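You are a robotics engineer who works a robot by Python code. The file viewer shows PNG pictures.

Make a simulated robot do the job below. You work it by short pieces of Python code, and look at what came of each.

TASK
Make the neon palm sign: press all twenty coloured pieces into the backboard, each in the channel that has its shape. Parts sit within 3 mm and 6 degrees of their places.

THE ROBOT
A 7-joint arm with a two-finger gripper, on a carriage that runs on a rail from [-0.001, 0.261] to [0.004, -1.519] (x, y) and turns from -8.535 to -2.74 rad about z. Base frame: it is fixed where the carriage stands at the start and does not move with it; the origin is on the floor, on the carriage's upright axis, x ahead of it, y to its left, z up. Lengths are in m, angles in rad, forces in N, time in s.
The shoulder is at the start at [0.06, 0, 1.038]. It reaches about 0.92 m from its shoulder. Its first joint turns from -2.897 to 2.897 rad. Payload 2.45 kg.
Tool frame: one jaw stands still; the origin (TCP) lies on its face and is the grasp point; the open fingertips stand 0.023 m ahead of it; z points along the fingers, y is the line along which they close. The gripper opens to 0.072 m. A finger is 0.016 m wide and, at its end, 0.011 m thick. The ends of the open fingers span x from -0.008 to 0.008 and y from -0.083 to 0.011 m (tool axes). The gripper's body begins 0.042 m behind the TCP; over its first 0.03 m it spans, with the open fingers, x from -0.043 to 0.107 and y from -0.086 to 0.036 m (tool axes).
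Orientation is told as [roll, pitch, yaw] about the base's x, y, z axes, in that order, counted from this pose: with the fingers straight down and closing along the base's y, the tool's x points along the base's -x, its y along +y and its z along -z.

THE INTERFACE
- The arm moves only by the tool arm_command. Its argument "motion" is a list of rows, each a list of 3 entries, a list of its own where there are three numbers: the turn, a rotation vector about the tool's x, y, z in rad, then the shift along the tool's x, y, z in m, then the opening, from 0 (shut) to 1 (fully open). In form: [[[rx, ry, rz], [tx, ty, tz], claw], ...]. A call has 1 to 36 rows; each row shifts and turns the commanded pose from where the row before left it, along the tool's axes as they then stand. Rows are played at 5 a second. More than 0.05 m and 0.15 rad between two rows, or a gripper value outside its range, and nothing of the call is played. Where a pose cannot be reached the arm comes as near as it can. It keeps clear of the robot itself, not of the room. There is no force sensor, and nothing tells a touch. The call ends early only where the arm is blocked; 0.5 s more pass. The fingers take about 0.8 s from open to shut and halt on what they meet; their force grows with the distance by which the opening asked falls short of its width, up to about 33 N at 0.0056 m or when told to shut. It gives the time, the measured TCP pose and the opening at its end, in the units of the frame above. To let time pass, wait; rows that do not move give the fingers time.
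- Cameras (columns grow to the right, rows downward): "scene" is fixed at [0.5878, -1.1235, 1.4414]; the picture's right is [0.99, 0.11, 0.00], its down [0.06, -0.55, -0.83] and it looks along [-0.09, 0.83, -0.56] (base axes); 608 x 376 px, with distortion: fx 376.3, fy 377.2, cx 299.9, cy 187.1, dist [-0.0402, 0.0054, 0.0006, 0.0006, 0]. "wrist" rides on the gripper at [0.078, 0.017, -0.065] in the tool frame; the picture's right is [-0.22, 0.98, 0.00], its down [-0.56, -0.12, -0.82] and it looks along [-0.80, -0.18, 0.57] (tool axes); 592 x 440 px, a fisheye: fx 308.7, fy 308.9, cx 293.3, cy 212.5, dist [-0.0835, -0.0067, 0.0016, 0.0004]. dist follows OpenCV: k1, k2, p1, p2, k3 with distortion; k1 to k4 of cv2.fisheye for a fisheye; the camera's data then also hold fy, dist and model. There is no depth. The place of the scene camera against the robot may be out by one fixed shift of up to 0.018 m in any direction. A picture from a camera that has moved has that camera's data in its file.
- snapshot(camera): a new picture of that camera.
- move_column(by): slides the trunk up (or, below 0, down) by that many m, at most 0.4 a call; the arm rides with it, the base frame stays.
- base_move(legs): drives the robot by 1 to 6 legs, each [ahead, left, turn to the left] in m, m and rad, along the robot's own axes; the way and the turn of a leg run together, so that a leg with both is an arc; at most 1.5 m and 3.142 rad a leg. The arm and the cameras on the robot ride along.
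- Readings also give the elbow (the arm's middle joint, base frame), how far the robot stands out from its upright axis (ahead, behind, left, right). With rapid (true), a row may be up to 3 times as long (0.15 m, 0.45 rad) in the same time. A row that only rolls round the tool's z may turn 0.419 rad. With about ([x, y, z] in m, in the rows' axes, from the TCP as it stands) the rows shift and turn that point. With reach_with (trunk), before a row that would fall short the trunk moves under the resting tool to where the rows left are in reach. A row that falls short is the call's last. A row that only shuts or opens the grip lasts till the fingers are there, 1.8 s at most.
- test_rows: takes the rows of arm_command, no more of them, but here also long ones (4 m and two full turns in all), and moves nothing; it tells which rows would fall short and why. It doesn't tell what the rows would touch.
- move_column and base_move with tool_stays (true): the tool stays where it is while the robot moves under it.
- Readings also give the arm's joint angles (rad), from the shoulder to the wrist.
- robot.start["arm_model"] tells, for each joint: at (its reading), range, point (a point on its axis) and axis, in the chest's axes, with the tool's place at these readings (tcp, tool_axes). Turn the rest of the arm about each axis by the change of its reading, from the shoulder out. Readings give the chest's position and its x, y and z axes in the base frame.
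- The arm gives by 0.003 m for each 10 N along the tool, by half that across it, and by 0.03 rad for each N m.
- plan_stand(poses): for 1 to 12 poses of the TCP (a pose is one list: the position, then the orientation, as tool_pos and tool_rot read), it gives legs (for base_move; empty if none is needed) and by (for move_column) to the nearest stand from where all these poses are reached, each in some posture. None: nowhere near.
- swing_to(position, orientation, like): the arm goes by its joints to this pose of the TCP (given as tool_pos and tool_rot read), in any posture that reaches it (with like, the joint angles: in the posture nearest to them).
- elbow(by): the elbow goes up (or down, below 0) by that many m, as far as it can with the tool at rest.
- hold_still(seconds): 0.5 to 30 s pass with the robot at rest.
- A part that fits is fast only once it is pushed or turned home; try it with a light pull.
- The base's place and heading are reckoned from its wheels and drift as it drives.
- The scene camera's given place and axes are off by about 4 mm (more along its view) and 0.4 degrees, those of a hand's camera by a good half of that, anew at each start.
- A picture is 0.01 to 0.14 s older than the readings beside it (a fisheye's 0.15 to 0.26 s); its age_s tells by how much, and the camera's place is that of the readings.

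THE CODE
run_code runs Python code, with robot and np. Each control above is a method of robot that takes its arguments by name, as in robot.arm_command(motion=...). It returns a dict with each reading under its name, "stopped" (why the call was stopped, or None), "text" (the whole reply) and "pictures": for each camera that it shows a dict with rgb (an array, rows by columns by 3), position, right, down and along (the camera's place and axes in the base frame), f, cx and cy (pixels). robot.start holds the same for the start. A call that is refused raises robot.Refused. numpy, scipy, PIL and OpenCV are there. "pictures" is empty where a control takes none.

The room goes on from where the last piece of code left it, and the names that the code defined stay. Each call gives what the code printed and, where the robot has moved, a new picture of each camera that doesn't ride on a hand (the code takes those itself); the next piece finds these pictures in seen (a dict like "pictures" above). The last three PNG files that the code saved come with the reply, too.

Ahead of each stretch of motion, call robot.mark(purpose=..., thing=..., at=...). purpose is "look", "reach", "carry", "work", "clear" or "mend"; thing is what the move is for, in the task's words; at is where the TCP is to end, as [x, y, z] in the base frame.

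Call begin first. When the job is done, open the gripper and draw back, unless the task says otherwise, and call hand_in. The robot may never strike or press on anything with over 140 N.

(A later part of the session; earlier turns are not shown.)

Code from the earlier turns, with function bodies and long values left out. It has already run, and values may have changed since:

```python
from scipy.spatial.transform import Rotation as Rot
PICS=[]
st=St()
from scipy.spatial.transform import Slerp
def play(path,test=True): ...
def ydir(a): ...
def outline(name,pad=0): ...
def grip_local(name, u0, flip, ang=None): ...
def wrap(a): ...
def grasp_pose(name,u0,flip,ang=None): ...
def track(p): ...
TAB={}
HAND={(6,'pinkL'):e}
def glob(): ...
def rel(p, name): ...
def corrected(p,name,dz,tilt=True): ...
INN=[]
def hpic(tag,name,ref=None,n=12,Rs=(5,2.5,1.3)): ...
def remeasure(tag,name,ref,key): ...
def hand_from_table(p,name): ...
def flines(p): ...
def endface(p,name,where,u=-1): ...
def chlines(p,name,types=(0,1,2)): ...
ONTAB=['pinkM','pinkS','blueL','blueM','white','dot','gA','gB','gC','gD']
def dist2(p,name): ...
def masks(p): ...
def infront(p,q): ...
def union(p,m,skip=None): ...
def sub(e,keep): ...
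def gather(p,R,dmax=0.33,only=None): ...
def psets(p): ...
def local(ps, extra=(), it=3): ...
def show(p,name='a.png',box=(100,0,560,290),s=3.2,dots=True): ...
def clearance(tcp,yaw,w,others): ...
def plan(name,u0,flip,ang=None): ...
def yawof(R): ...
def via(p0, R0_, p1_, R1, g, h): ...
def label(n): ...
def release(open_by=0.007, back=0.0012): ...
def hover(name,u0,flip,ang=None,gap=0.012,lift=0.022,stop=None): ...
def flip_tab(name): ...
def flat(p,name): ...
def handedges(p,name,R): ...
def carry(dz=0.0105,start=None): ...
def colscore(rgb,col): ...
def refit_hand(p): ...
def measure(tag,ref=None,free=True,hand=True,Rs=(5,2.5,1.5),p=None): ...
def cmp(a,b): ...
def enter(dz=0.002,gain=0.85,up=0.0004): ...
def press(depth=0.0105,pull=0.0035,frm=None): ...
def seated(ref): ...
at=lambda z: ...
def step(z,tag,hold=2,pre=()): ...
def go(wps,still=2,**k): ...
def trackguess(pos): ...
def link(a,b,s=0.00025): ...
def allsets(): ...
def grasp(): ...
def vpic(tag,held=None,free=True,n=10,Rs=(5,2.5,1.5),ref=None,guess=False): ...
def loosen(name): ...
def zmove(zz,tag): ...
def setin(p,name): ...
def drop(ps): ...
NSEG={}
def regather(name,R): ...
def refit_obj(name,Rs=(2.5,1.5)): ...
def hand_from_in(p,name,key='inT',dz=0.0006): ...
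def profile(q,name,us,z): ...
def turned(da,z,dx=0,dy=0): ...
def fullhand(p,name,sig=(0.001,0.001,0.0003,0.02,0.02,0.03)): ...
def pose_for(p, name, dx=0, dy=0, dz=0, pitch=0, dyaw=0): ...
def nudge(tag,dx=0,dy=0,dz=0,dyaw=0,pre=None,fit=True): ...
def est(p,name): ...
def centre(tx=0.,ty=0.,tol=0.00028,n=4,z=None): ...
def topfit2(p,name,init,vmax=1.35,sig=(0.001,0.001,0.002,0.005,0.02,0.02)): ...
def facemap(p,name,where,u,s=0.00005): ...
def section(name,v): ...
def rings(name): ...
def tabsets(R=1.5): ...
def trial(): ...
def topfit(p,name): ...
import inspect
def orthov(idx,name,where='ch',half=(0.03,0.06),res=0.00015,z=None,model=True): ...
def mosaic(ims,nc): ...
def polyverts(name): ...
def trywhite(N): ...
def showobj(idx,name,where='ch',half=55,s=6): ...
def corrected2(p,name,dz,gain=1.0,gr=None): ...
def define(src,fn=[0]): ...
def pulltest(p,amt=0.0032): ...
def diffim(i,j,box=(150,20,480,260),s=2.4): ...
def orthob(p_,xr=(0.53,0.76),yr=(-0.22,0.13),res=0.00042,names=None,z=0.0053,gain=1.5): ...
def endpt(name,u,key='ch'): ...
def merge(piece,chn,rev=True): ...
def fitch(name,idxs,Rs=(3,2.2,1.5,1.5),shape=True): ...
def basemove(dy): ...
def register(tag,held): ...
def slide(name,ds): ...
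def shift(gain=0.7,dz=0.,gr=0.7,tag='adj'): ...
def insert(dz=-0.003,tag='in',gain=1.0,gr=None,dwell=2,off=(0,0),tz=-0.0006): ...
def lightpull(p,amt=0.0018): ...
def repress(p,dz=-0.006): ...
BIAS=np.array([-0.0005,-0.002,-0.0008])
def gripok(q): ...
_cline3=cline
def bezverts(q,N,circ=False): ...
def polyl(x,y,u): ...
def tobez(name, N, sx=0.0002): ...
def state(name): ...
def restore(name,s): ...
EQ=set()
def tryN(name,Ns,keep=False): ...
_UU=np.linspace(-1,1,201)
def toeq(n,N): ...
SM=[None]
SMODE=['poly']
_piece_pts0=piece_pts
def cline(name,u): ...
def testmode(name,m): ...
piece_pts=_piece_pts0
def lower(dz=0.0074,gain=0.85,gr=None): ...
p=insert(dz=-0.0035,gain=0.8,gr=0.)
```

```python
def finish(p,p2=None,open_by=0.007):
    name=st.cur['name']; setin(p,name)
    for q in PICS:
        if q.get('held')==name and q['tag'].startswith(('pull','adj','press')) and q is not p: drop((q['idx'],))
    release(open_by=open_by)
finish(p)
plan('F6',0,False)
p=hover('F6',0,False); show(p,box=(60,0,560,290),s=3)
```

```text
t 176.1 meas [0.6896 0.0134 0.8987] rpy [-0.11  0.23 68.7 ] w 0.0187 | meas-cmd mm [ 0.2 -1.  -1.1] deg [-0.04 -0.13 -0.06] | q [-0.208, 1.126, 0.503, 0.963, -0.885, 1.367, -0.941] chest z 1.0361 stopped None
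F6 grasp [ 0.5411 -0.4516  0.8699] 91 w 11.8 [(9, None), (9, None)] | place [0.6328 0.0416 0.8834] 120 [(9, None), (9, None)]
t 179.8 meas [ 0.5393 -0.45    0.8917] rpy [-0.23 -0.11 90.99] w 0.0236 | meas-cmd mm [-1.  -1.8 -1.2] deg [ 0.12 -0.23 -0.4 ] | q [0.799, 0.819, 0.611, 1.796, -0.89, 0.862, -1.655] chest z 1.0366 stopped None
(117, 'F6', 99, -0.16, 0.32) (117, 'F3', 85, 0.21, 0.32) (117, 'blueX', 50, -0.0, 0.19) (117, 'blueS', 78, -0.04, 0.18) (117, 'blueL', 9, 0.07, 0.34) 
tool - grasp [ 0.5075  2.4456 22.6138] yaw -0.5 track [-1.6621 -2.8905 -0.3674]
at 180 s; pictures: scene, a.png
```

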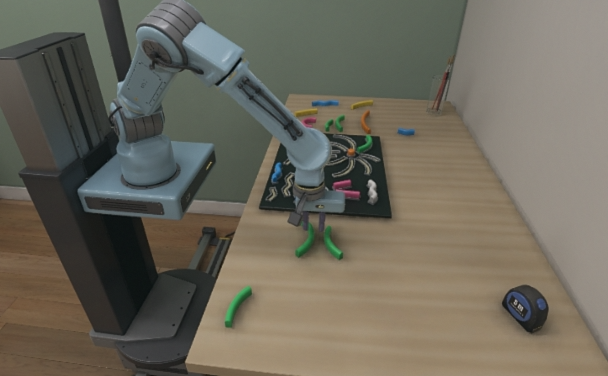

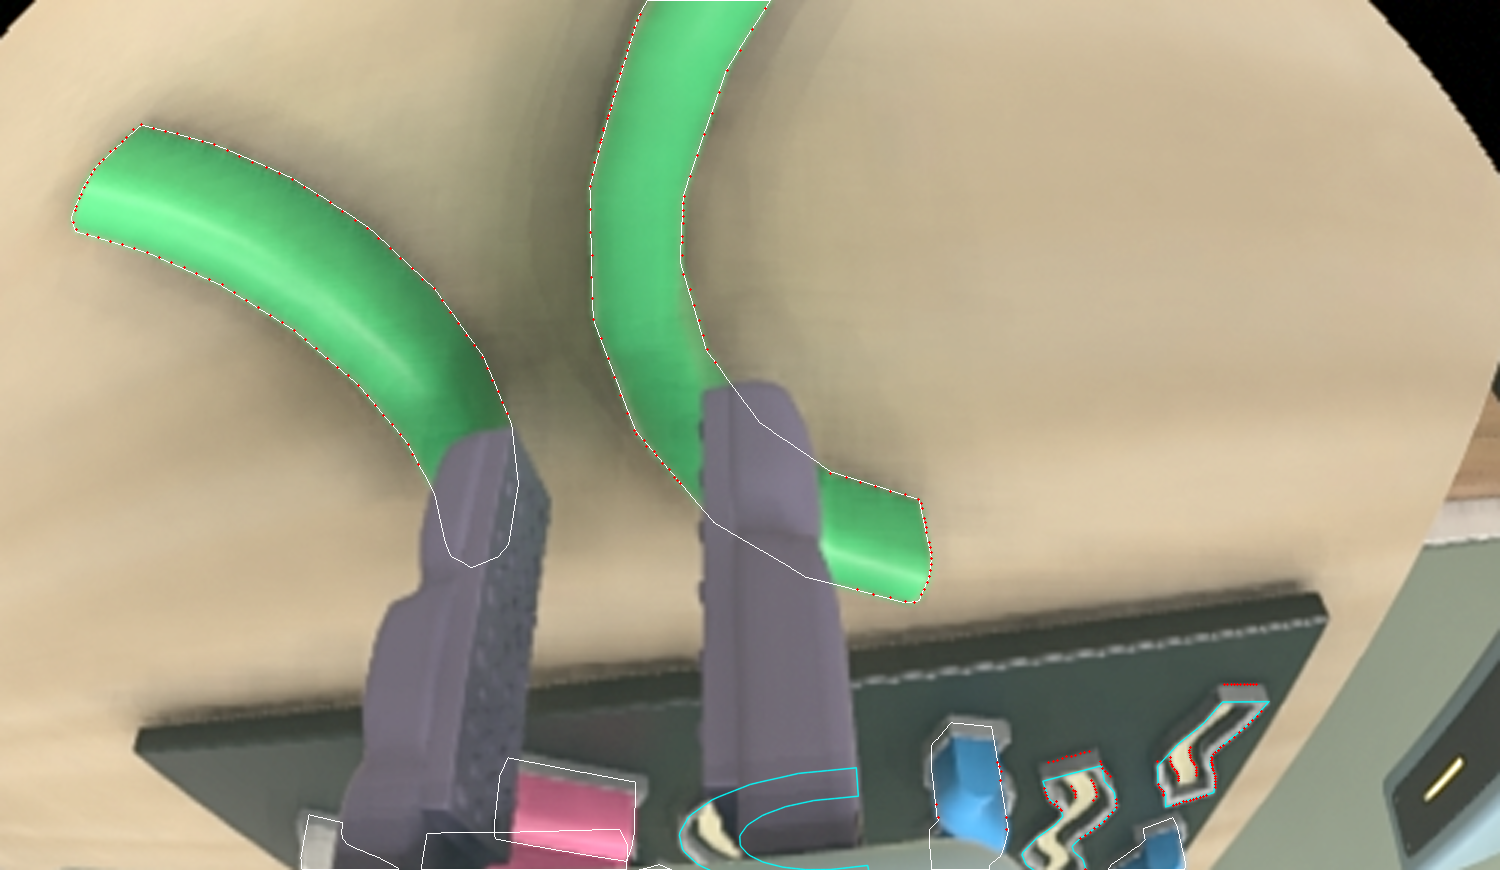

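```python
def gaps(tp,ta,w,things):
    out={}
    for n,O in things.items():
        L=(O[:,:2]-tp[:2])@rz(ta)[:2,:2]
        for nm,(y0,y1) in (('fixed',(0,0.012)),('moving',(-w-0.012,-w))):
            d=np.hypot(np.maximum(np.abs(L[:,0])-0.008,0),np.maximum(np.maximum(y0-L[:,1],L[:,1]-y1),0)).min()
            if d<0.012: out[(n,nm)]=round(d*1e3,1)
    return out
gp,ga,gw=grasp_pose('F6',0,False)
print(gaps(gp+0.002*ydir(ga),ga,gw+0.012,{n:place2(outline(n),V['tab_'+n],0) for n in ONTAB}))
```

```text
{('F6', 'fixed'): np.float64(2.0), ('F6', 'moving'): np.float64(10.0), ('F3', 'moving'): np.float64(2.0)}
at 180 s; pictures: none, as the robot has not moved
```

```python
define(inspect.getsource(grasp).replace("def grasp():","def grasp(gap=None):").replace("    path+=[(t+0.0007*y,Rg,G(gw+0.004))","    if gap is not None: path=[(a_,b_,G(gw+gap)) for a_,b_,_ in path]\n    path+=[(t+0.0007*y,Rg,G(gw+0.004))"))
q=grasp(gap=0.008)
if gripok(q): p=carry(0.0100); show(p,box=(60,0,560,290),s=3)
else: show(q)
```

```text
t 181.5 meas [ 0.5419 -0.4507  0.8694] rpy [-0.17 -0.11 91.44] w 0.0107 | meas-cmd mm [ 0.1 -1.8 -0.9] deg [ 0.13 -0.29 -0.43] | q [0.778, 0.862, 0.583, 1.789, -0.909, 0.82, -1.63] chest z 1.0366 stopped None
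(118, 'F3', 100, 0.13, 0.32) (118, 'blueX', 46, 0.02, 0.2) (118, 'blueS', 77, 0.01, 0.21) (118, 'flat', 4, 0.0, 0.03) (118, 'F6', 69, -0.1, 0.34) (118, 'link', 6, -0.02, 1.51) 
hand [  0.2821  -6.7675 -30.0609   3.1272  -0.0198   0.6167] sd [0.2429 0.0664 0.1147 2.4767 1.2652 1.8436] planned [ -0.0058  -7.1206 -31.       0.       0.     -10.1166]
t 185.8 meas [0.6319 0.0413 0.8939] rpy [ -0.17   0.11 118.54] w 0.0107 | meas-cmd mm [-0.3 -1.3  0.1] deg [-0.1  -0.05 -0.45] | q [-0.164, 1.061, 0.653, 1.236, -1.002, 1.236, -1.538] chest z 1.0368 stopped None
in-hand change [ 0.1 -0.1  0.1 -0.8  0.8  1.8]
(119, 'F6', 45, -0.02, 0.15) (119, 'F6', 68, -0.21, 0.62) 
piece in channel mm [-0.75  0.6  11.48] deg [-0.07  0.25 -0.36] track [ 0.3 -2.3 -0. ] hand [  0.4  -6.8 -29.9   2.4   0.7   2.5] n 469
at 186 s; pictures: scene, a.png
```

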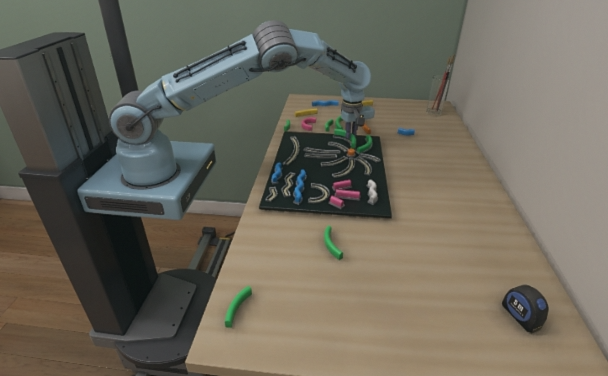

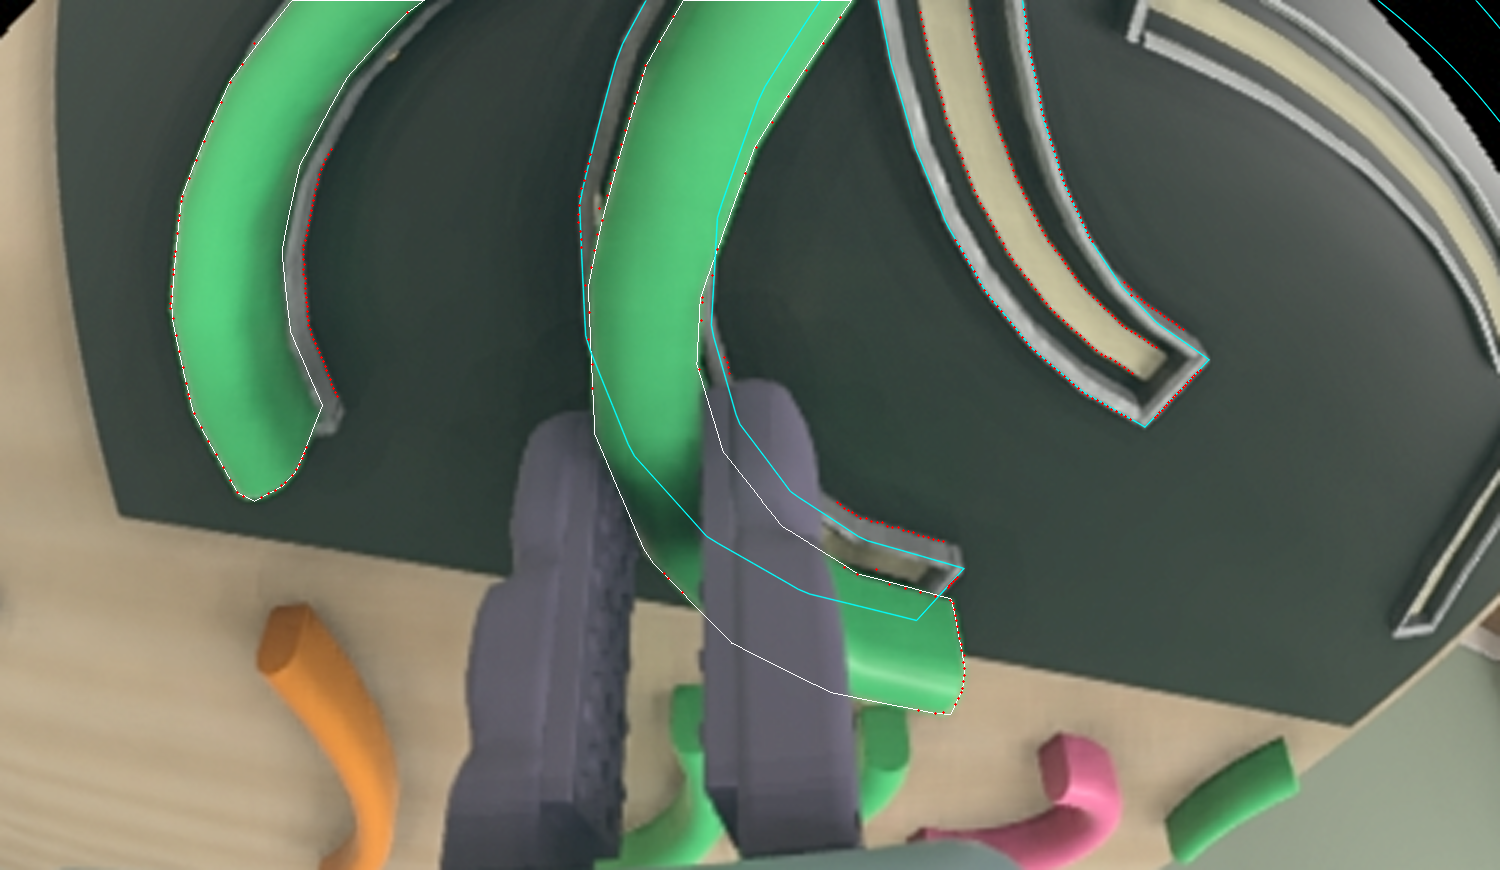

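```python
def keephand(p):
    # the grip did not change: use the pose measured at the gripping
    n=st.cur['name']; HAND.pop((p['idx'],n),None); V['hand_'+n]=st.cur['h0'].copy(); print('with the first in-hand pose',[x.round(2) for x in rel(p,n)])
keephand(p)
def lower(dz=0.0074,gain=0.85,gr=None,hand=False):
    name=st.cur['name']; p=st.cur['pl']; t,R=corrected2(p,name,dz,gain,gr); t[2]+=0.4*(track(p)[0][2]-BIAS[2])
    sl=Slerp([0,1],Rot.from_matrix(np.array([st.R,R]))); big=Rot.from_matrix(st.R.T@R).magnitude()>0.04; path=[]
    if big: m=(st.p+t)/2; m[2]=t[2]+0.75*(st.p[2]-t[2]); path.append((m,sl(0.55).as_matrix(),0.))
    play(path+[((t+np.array([0,0,0.4*(st.p[2]-t[2])])),R,0.)]+[(t,R,0.)]*3)
    return measure('low',ref=p,Rs=(4,2.2,1.5),hand=hand)
p=lower(0.0074,0.75,0.9)
```

```text
with the first in-hand pose [array([-0.91,  0.68, 11.36]), array([-0.03,  0.21, -0.46])]
t 186.6 meas [0.6331 0.0409 0.89  ] rpy [ -0.17   0.06 119.18] w 0.0107 | meas-cmd mm [ 0.8 -2.4 -0.2] deg [-0.21 -0.14 -0.24] | q [-0.154, 1.075, 0.677, 1.234, -1.031, 1.241, -1.532] chest z 1.037 stopped None
(120, 'F6', 34, -0.02, 0.23) 
piece in channel mm [-1.01  0.05  7.07] deg [-0.04  0.2   0.02] track [ 0.7 -2.9 -0.7] hand [  0.3  -6.8 -30.1   3.1  -0.    0.6] n 406
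at 187 s; pictures: scene
```

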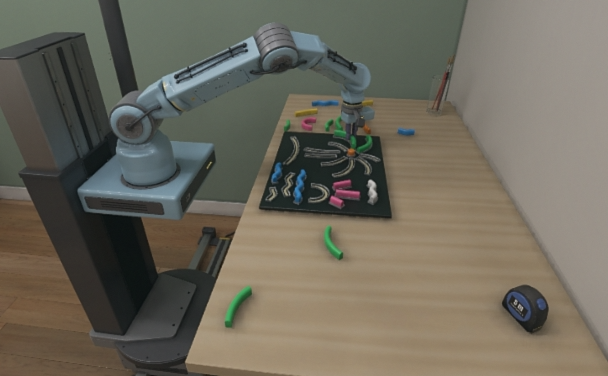

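```python
p=insert(dz=-0.0035,gain=0.7,gr=0.); topfit(p,'F6')
if rel(p,'F6')[0][2]<2.0: p2=lightpull(p)
else: show(p,box=(60,0,560,290),s=3)
```

```text
t 188.1 meas [0.6322 0.043  0.8823] rpy [ -0.23   0.   119.  ] w 0.0107 | meas-cmd mm [ 0.1 -0.9  2.8] deg [-0.13 -0.16 -0.41] | q [-0.157, 1.087, 0.674, 1.23, -1.03, 1.23, -1.527] chest z 1.0372 stopped None
(121, 'F6', 40, 0.04, 0.2) 
piece in channel mm [ 0.22 -0.16  0.59] deg [-0.02 -0.04 -0.07] track [ 0.7 -2.4  3.5] hand [  0.3  -6.8 -30.1   3.1  -0.    0.6] n 427
121 in_F6 [-0.22 -0.05  0.93 -2.03  1.04 -3.74] sd [0.6 0.1 0.4 4.6 3.5 3.2] n 39 res -0.03 0.21
        +end z 0.9 -end z 1.0  +end y -0.32 -end y 0.21
t 189.0 meas [0.6322 0.043  0.8823] rpy [ -0.23   0.   119.  ] w 0.0107 | meas-cmd mm [ 0.1 -0.9 -3.1] deg [-0.13 -0.16 -0.41] | q [-0.157, 1.086, 0.674, 1.234, -1.028, 1.23, -1.527] chest z 1.0373 stopped None
(122, 'F6', 40, 0.03, 0.2) 
piece in channel mm [ 0.22 -0.15  0.6 ] deg [ 0.03 -0.04 -0.05] track [ 0.7 -2.4 -2.4] hand [  0.3  -6.8 -30.1   3.1  -0.    0.6] n 428
MOVED [0.   0.02 0.01]
at 189 s; pictures: scene
```

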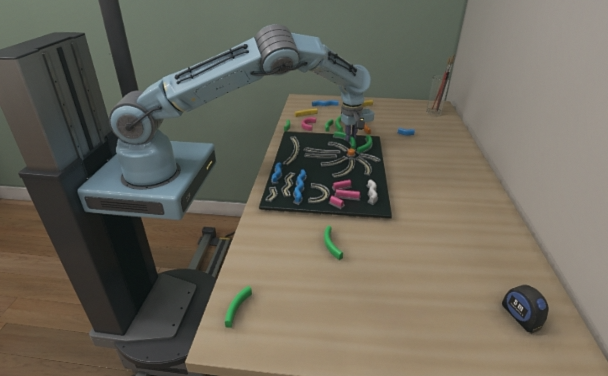

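```python
finish(p)
def plan(name,u0,flip,ang=None,gap=0.012,ob=0.007):
    gp,ga,gw=grasp_pose(name,u0,flip,ang); t,a,_=grip_local(name,u0,flip,ang); q=V['ch_'+name]; pp=place2(t[None],q,V['zb'][0])[0]; pa=wrap(a+q[2])
    print(name,'grasp',gp,round(np.degrees(ga)),'w',round(gw*1e3,1),gaps(gp+0.002*ydir(ga),ga,gw+gap,{n:place2(outline(n),V['tab_'+n],0) for n in ONTAB if n!=name}),
      '| place',pp,round(np.degrees(pa)),gaps(pp,pa,gw+ob,{n:place2(outline(n),V['ch_'+n],0) for n in INN if n!=name}))
plan('F3',0,False)
p=hover('F3',0,False); show(p,box=(60,0,560,290),s=3)
```

```text
t 191.0 meas [0.6299 0.0405 0.8992] rpy [ -0.23   0.   119.  ] w 0.0185 | meas-cmd mm [-1.1 -2.8  1.6] deg [-0.13 -0.16 -0.41] | q [-0.152, 1.059, 0.677, 1.241, -1.021, 1.25, -1.539] chest z 1.0374 stopped None
F3 grasp [ 0.5825 -0.4727  0.8699] 111 w 11.8 {} | place [ 0.6931 -0.1131  0.8834] -72 {}
t 194.9 meas [ 0.5781 -0.4732  0.891 ] rpy [ -0.06  -0.06 111.04] w 0.0241 | meas-cmd mm [-4.1 -2.9 -1.5] deg [ 0.07 -0.03 -0.07] | q [0.805, 0.918, 0.667, 1.611, -0.969, 1.011, -2.08] chest z 1.0378 stopped None
(123, 'F3', 107, -0.04, 0.38) (123, 'blueS', 21, -0.02, 0.13) (123, 'white', 5, -0.29, 0.4) 
tool - grasp [-0.0805  4.5024 21.1456] yaw -0.04 track [-3.8624 -4.1639 -1.451 ]
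at 195 s; pictures: scene, a.png
```

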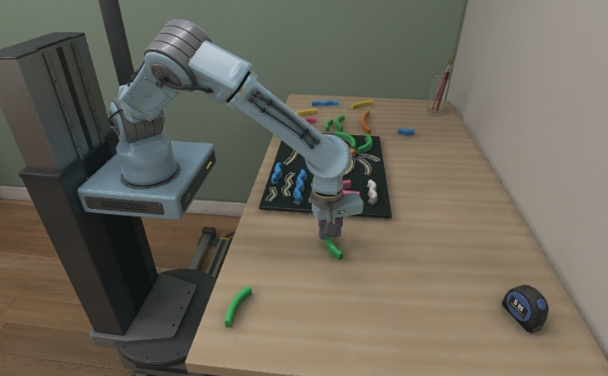

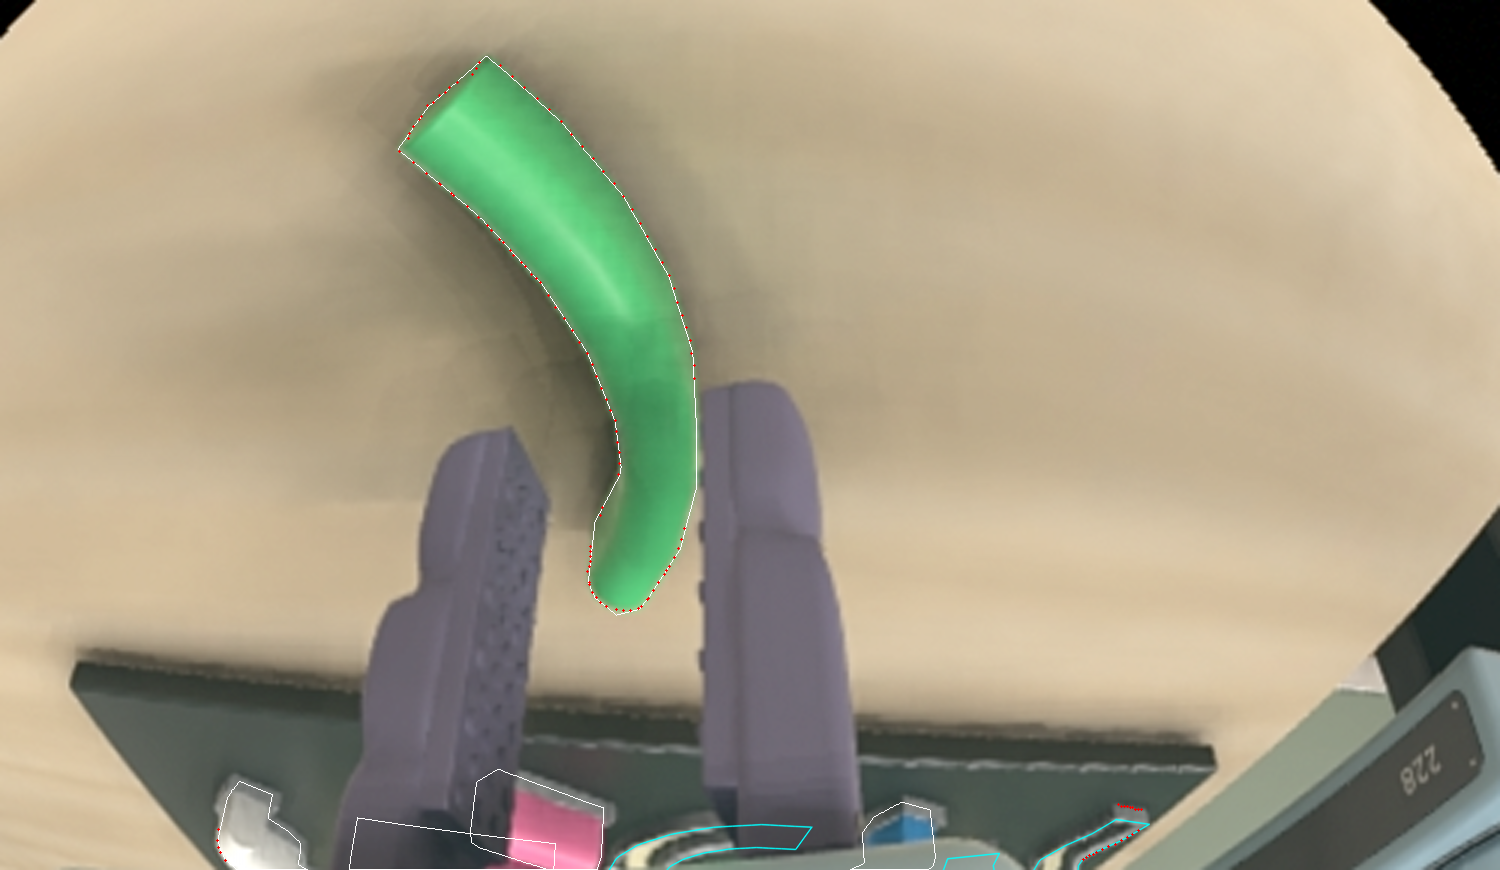

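```python
define(inspect.getsource(grasp).replace("0.75*dp[:2]+0.25*BIAS[:2]","0.6*dp[:2]+0.4*BIAS[:2]"))
BIAS=np.array([-0.001,-0.0025,-0.0008])
q=grasp()
if gripok(q): p=carry(0.0100); show(p,box=(60,0,560,290),s=3); print('first pose',end=' '); hh=V['hand_F3'].copy(); V['hand_F3']=st.cur['h0'].copy(); print(rel(p,'F3')); V['hand_F3']=hh
else: show(q)
```

```text
t 196.7 meas [ 0.583  -0.4734  0.8719] rpy [  0.06   0.29 110.98] w 0.0111 | meas-cmd mm [-1.6 -3.9  0.7] deg [-0.15 -0.14 -0.17] | q [0.782, 0.956, 0.641, 1.595, -0.984, 0.979, -2.053] chest z 1.0378 stopped None
(124, 'blueS', 31, 0.02, 0.21) (124, 'flat', 4, -0.0, 0.02) (124, 'F3', 63, -0.03, 0.21) (124, 'link', 6, 0.48, 2.43) 
hand [  1.3513  -5.7466 -30.8124   0.4936  -5.1395  -0.6873] sd [0.0987 0.079  0.2045 3.3544 1.6328 3.0158] planned [ -0.0018  -6.0368 -31.       0.       0.       6.7358]
t 203.4 meas [ 0.6937 -0.114   0.8936] rpy [  0.34   0.   -71.51] w 0.0111 | meas-cmd mm [ 0.9 -3.1 -1.3] deg [-0.16 -0.45 -0.33] | q [-0.222, 0.984, 0.005, 1.196, -0.307, 1.119, 1.161] chest z 1.0368 stopped None
in-hand change [-0.   0.   0.   2.6  0.6 -0.5]
(125, 'F3', 24, -0.01, 0.12) (125, 'F3', 62, -0.06, 0.34) 
piece in channel mm [ 2.45  2.32 11.  ] deg [ 0.5  -0.1  -0.01] track [ 2.9 -2.5 -0.7] hand [  1.3  -5.7 -30.8   3.   -4.6  -1.2] n 991
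first pose (array([ 2.48  ,  2.3055, 10.99  ]), array([ 0.3522, -0.1342,  0.019 ]))
at 203 s; pictures: scene, a.png
```

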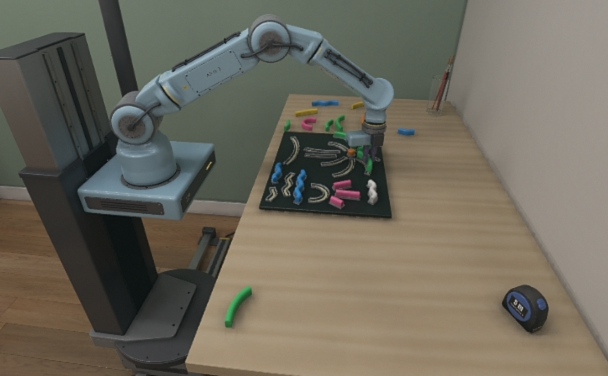

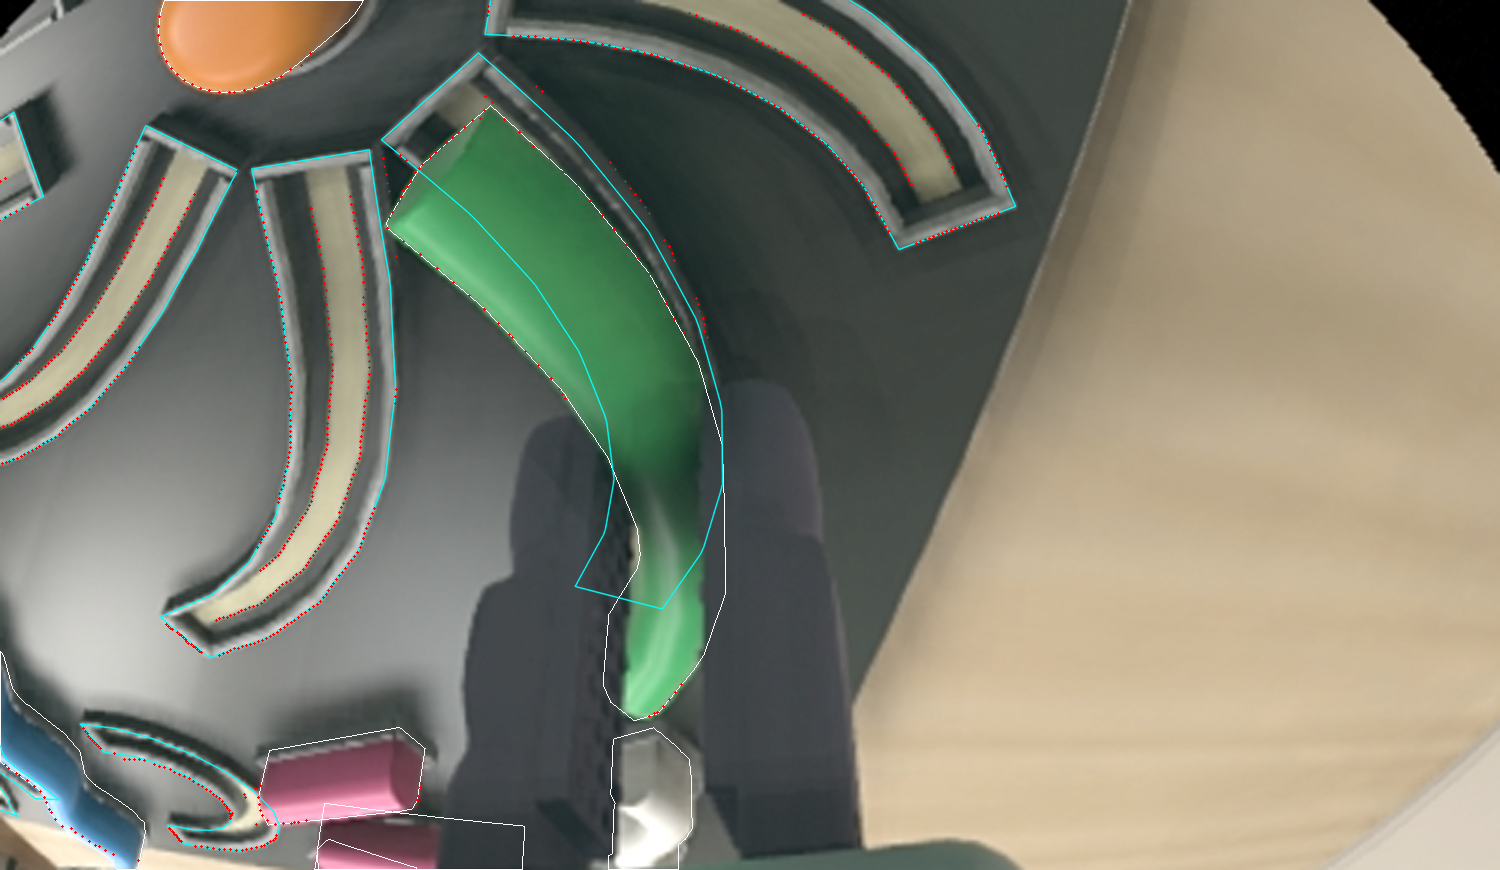

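```python
p=lower(0.0074,0.88,0.8)
```

```text
t 204.3 meas [ 0.6909 -0.1127  0.8897] rpy [ -0.17   0.11 -71.68] w 0.0111 | meas-cmd mm [ 0.5 -3.2 -1.6] deg [-0.17 -0.33 -0.5 ] | q [-0.223, 0.986, 0.003, 1.204, -0.305, 1.117, 1.162] chest z 1.0368 stopped None
(126, 'F3', 20, -0.03, 0.13) 
piece in channel mm [-0.07 -0.82  7.  ] deg [ 0.    0.05 -0.53] track [ 1.8 -2.6 -1.1] hand [  1.3  -5.7 -30.8   3.   -4.6  -1.2] n 981
at 204 s; pictures: scene
```

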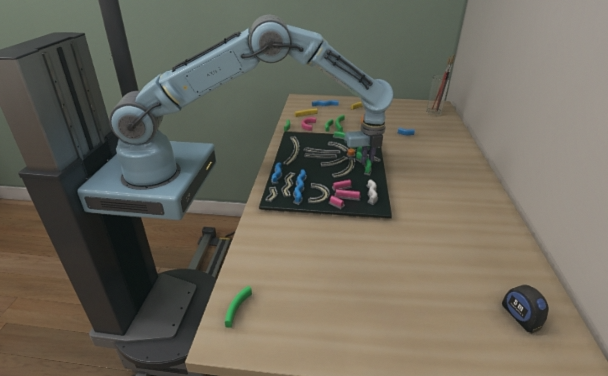

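```python
p=insert(dz=-0.0035,gain=0.8,gr=0.75); topfit(p,'F3')
if rel(p,'F3')[0][2]<2.0: p2=lightpull(p)
else: show(p,box=(60,0,560,290),s=3)
```

```text
t 205.8 meas [ 0.6925 -0.1121  0.8845] rpy [  0.23   0.17 -71.05] w 0.0111 | meas-cmd mm [ 1.5 -2.9  4.2] deg [ 0.05 -0.68 -0.28] | q [-0.222, 0.993, 0.007, 1.21, -0.298, 1.096, 1.161] chest z 1.0369 stopped None
(127, 'F3', 14, 0.01, 0.06) 
piece in channel mm [ 0.04 -0.32  1.02] deg [ 0.33  0.14 -0.07] track [ 1.5 -2.8  4. ] hand [  1.3  -5.7 -30.8   3.   -4.6  -1.2] n 967
127 in_F3 [ 0.17 -0.41  0.93  6.19 -1.31 -0.85] sd [0.5 0.3 0.8 4.9 9.6 7.6] n 27 res -0.01 0.2
        +end z 1.0 -end z 0.9  +end y -0.46 -end y -0.37
t 206.7 meas [ 0.6929 -0.112   0.8846] rpy [  0.17   0.17 -71.05] w 0.0111 | meas-cmd mm [ 1.9 -2.8 -2. ] deg [ 0.04 -0.62 -0.28] | q [-0.223, 0.993, 0.005, 1.21, -0.298, 1.098, 1.161] chest z 1.0383 stopped None
(128, 'F3', 21, -0.02, 0.09) 
piece in channel mm [ 0.13 -0.03  1.08] deg [ 0.25  0.1  -0.06] track [ 1.9 -2.8 -2.3] hand [  1.3  -5.7 -30.8   3.   -4.6  -1.2] n 978
MOVED [0.08 0.28 0.06]
at 207 s; pictures: scene
```

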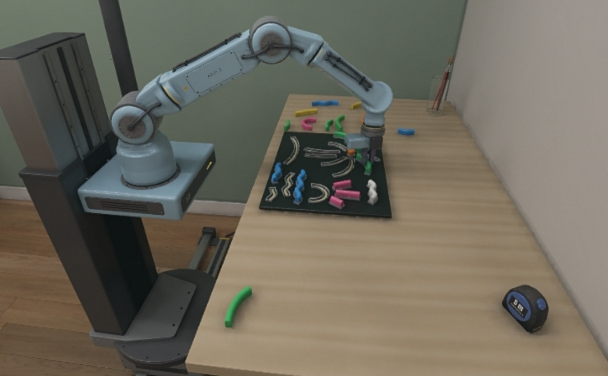

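```python
p3=repress(p2,-0.005)
```

```text
t 207.6 meas [ 0.6929 -0.112   0.8846] rpy [ -0.11   0.17 -71.05] w 0.0111 | meas-cmd mm [ 1.9 -2.8  4.7] deg [-0.06 -0.35 -0.27] | q [-0.222, 0.997, 0.005, 1.203, -0.298, 1.103, 1.157] chest z 1.0381 stopped None
(129, 'F3', 19, 0.01, 0.09) 
piece in channel mm [ 0.13 -0.01  1.07] deg [ 0.19  0.16 -0.07] track [ 1.9 -2.8  4.4] hand [  1.3  -5.7 -30.8   3.   -4.6  -1.2] n 974
MOVED [-0.    0.02 -0.01]
at 208 s; pictures: scene
```

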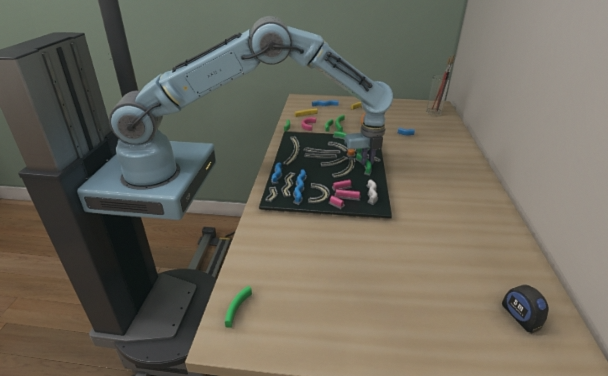

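```python
drop((127,)); finish(p3)
plan('F1',0,True)
p=hover('F1',0,True); show(p,box=(60,0,560,290),s=3)
```

```text
t 209.1 meas [ 0.6929 -0.1128  0.8973] rpy [ -0.46   0.34 -71.22] w 0.0193 | meas-cmd mm [ 0.8 -3.9 -1.5] deg [-0.01  0.03 -0.45] | q [-0.223, 0.981, 0.002, 1.19, -0.309, 1.148, 1.14] chest z 1.038 stopped None
F1 grasp [ 0.4255 -0.6692  0.8699] -103 w 11.9 {} | place [ 0.588  -0.1043  0.8834] 36 {}
t 213.5 meas [ 0.4274 -0.6717  0.892 ] rpy [   0.23    0.17 -102.79] w 0.0236 | meas-cmd mm [-1.5 -4.5 -0.6] deg [ 0.12 -0.26  0.05] | q [0.791, 0.801, -0.082, 1.628, -0.12, 0.834, 0.644] chest z 1.0385 stopped None
(130, 'F1', 89, -0.01, 0.28) 
tool - grasp [ 1.626   4.2816 21.5024] yaw -0.01 track [ 0.4274 -4.5545 -1.2146]
at 214 s; pictures: scene, a.png
```

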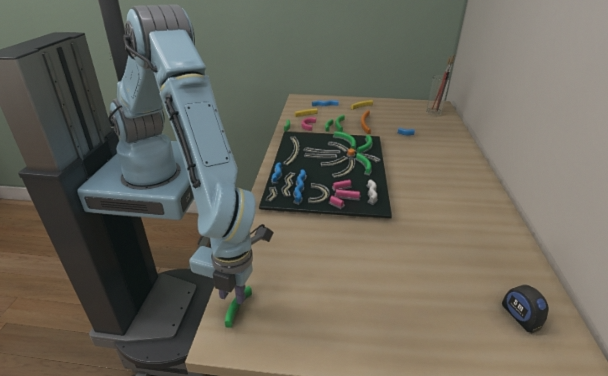

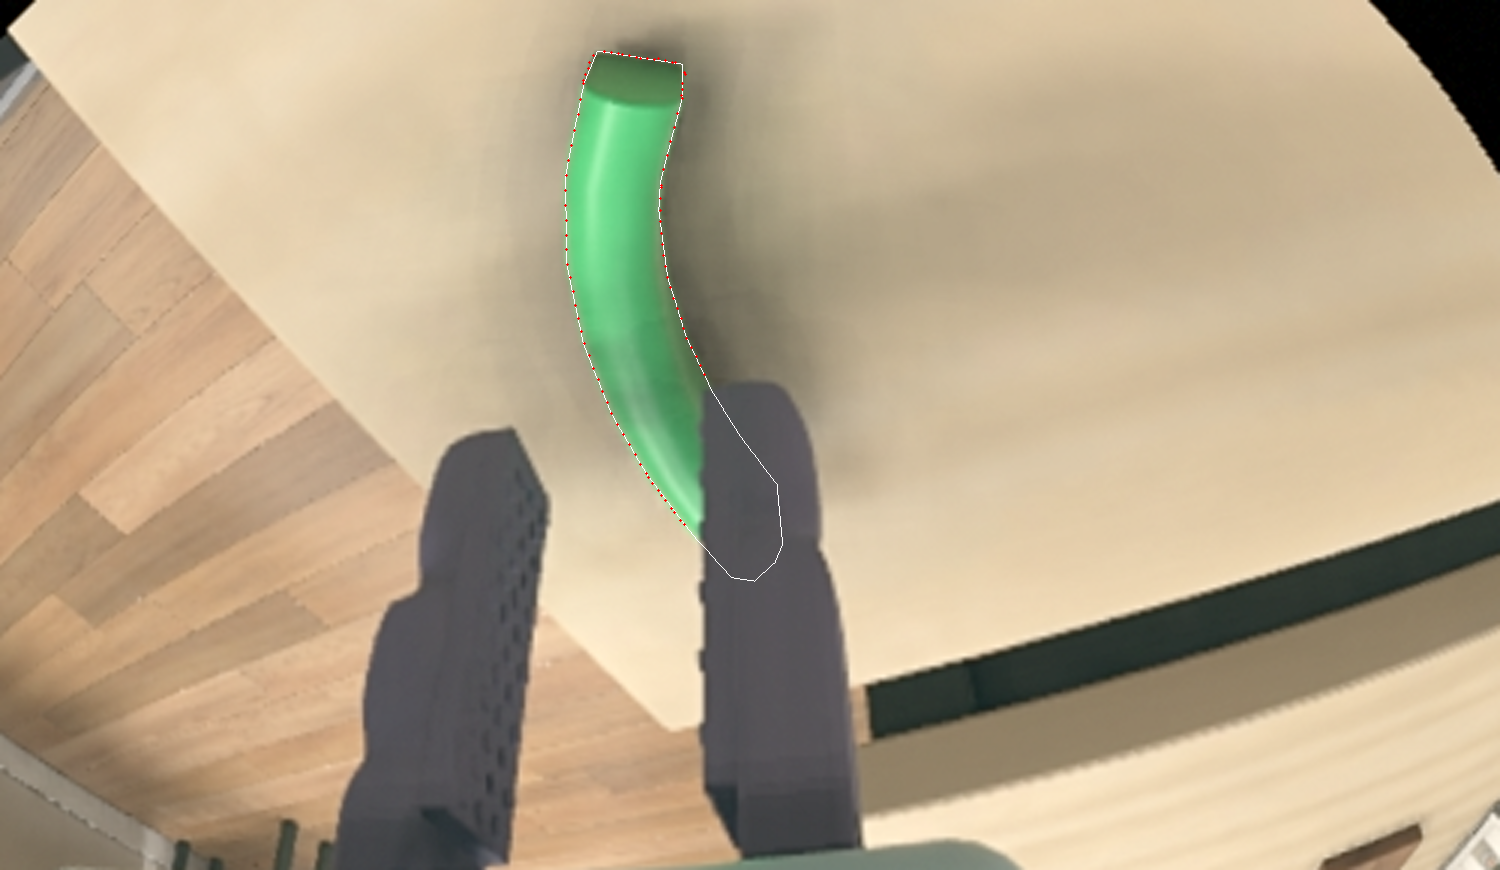

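```python
def grabcarry(gap=None,dz=0.0100):
    q=grasp(gap); n=st.cur['name']
    if not gripok(q): show(q,box=(60,0,560,290),s=3); print('CHECK THE GRIP'); return q
    p=carry(dz); show(p,box=(60,0,560,290),s=3); hh=V['hand_'+n].copy(); V['hand_'+n]=st.cur['h0'].copy(); print('with the first in-hand pose',[x.round(2) for x in rel(p,n)]); V['hand_'+n]=hh
    return p
p=grabcarry()
```

```text
t 215.2 meas [ 0.4243 -0.6696  0.8683] rpy [  -0.23   -0.46 -102.85] w 0.011 | meas-cmd mm [-2.  -3.9 -2.8] deg [-0.13  0.02 -0.02] | q [0.784, 0.829, -0.089, 1.653, -0.105, 0.77, 0.663] chest z 1.0385 stopped None
(131, 'flat', 4, 0.0, 0.01) (131, 'F1', 71, -0.06, 0.32) (131, 'link', 6, -0.28, 0.74) 
hand [   -0.1651    -6.3203   -30.4449    -7.696      1.3724 -3145.4436] sd [0.126  0.1276 0.3169 3.34   5.6544 2.7538] planned [    0.0008    -6.7492   -31.         0.         0.     -3136.9455]
t 220.9 meas [ 0.5874 -0.1058  0.8935] rpy [-0.29 -0.29 36.38] w 0.011 | meas-cmd mm [-0.1 -2.6 -1.1] deg [-0.19 -0.15 -0.06] | q [0.017, 0.82, 0.456, 1.684, -0.724, 0.873, -0.195] chest z 1.0379 stopped None
in-hand change [-0.   0.2 -0.  -0.9 -0.   6.7]
(132, 'F1', 37, 0.05, 0.15) (132, 'F1', 70, -0.07, 0.39) 
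piece in channel mm [ 1.18  0.25 11.6 ] deg [ 0.2  -0.07 -0.14] track [-0.3 -2.  -0.2] hand [   -0.2    -6.1   -30.4    -8.5     1.3 -3138.4] n 874
with the first in-hand pose [array([ 1.16,  0.46, 11.6 ]), array([ 0.19, -0.04, -0.54])]
at 221 s; pictures: scene, a.png
```

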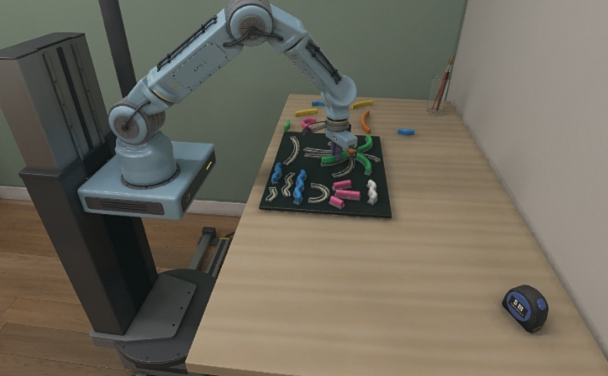

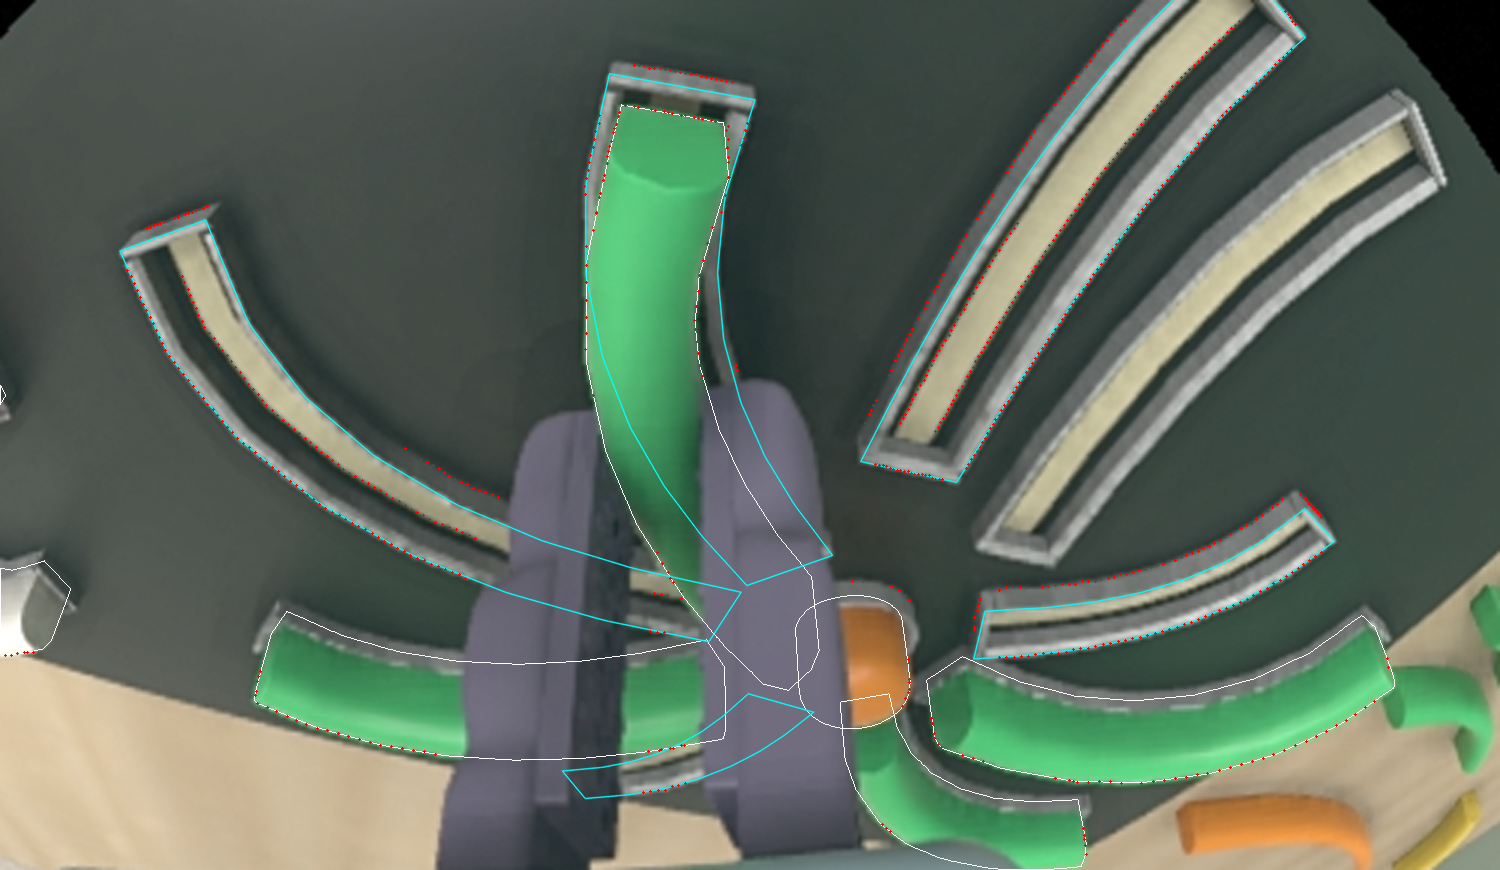

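```python
def err(p):
    n=st.cur['name']; a,b=rel(p,n); L=slen(n)/2 if KIND[n]!='dot' else 0
    return np.hypot(a[0],a[1]),abs(np.radians(b[2]))*L*1e3
def seatit(p,gain=0.75,gr=0.75,lim=1.3):
    n=st.cur['name']; e,r=err(p)
    if e>lim or r>0.7: print('NOT CENTRED',e,r); return p,False
    p=insert(dz=-0.0035,gain=gain,gr=gr if r>0.15 else 0.); topfit(p,n)
    if rel(p,n)[0][2]>2.0: show(p,box=(60,0,560,290),s=3); print('NOT DOWN'); return p,False
    p2=lightpull(p); d=rel(p2,n)[0]-rel(p,n)[0]
    if np.abs(d).max()<0.07: print('FAST'); return p,True
    if d[2]>0.45: print('LOOSE'); return p2,False
    p3=repress(p2,-0.005); d=rel(p3,n)[0]-rel(p2,n)[0]; drop((p['idx'],))
    ok=np.abs(d).max()<0.07; print('FAST' if ok else 'UNSURE'); return p3,ok
p=lower(0.0074,0.75,0.0)
p,ok=seatit(p)
```

```text
t 221.8 meas [ 0.5876 -0.1039  0.8899] rpy [-0.29 -0.29 36.38] w 0.011 | meas-cmd mm [-0.5 -1.3 -0.8] deg [-0.19 -0.15 -0.06] | q [0.016, 0.826, 0.452, 1.684, -0.726, 0.866, -0.19] chest z 1.0379 stopped None
(133, 'F1', 41, 0.06, 0.19) 
piece in channel mm [0.91 0.41 7.54] deg [ 0.21 -0.06  0.28] track [-0.6 -2.5 -0.3] hand [   -0.2    -6.1   -30.4    -8.5     1.3 -3138.4] n 792
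t 223.3 meas [ 0.5883 -0.1039  0.8835] rpy [ 0.11 -0.4  36.04] w 0.011 | meas-cmd mm [-0.2 -1.9  3.6] deg [ 0.05 -0.05 -0.19] | q [0.012, 0.84, 0.449, 1.681, -0.723, 0.852, -0.182] chest z 1.0384 stopped None
(134, 'F1', 55, 0.07, 0.18) 
piece in channel mm [ 0.08 -0.34  1.61] deg [-0.02  0.11  0.04] track [-0.8 -2.2  4.5] hand [   -0.2    -6.1   -30.4    -8.5     1.3 -3138.4] n 802
134 in_F1 [ 0.29 -0.21  1.85  0.21 18.91 -5.96] sd [0.3 0.2 0.5 4.9 9.2 4.9] n 39 res 0.0 0.26
        +end z 1.0 -end z 2.7  +end y -0.48 -end y 0.06
t 224.2 meas [ 0.5883 -0.104   0.8835] rpy [ 0.   -0.34 36.1 ] w 0.011 | meas-cmd mm [-0.2 -2.  -3.3] deg [-0.07 -0.08 -0.13] | q [0.014, 0.836, 0.449, 1.684, -0.721, 0.852, -0.183] chest z 1.0366 stopped None
(135, 'F1', 53, 0.06, 0.15) 
piece in channel mm [ 0.14 -0.35  1.67] deg [-0.08  0.05  0.06] track [-0.8 -2.2 -2.3] hand [   -0.2    -6.1   -30.4    -8.5     1.3 -3138.4] n 795
MOVED [ 0.06 -0.01  0.06]
FAST
at 224 s; pictures: scene
```

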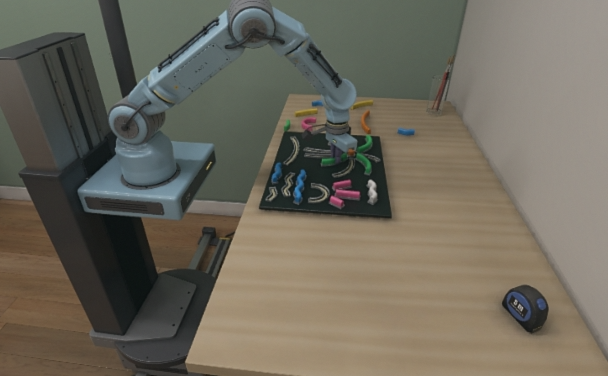

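```python
p3=repress(PICS[-1],-0.0075); topfit(p3,'F1'); show(p3,box=(60,0,560,290),s=3);
```

```text
t 225.1 meas [ 0.5882 -0.1039  0.8835] rpy [-0.17 -0.34 35.98] w 0.011 | meas-cmd mm [-0.3 -1.9  5.9] deg [-0.21 -0.18 -0.25] | q [0.01, 0.84, 0.445, 1.681, -0.723, 0.852, -0.182] chest z 1.0371 stopped None
(136, 'F1', 52, 0.05, 0.16) 
piece in channel mm [ 0.14 -0.36  1.66] deg [ 0.02  0.09 -0.02] track [-0.8 -2.2  6.9] hand [   -0.2    -6.1   -30.4    -8.5     1.3 -3138.4] n 796
MOVED [-0.   -0.01 -0.01]
136 press_F1 [ 0.38 -0.23  1.89  1.13 19.39 -6.98] sd [0.3 0.2 0.5 4.9 9.  4.6] n 41 res 0.01 0.23
        +end z 1.0 -end z 2.8  +end y -0.54 -end y 0.09
at 225 s; pictures: scene, a.png
```

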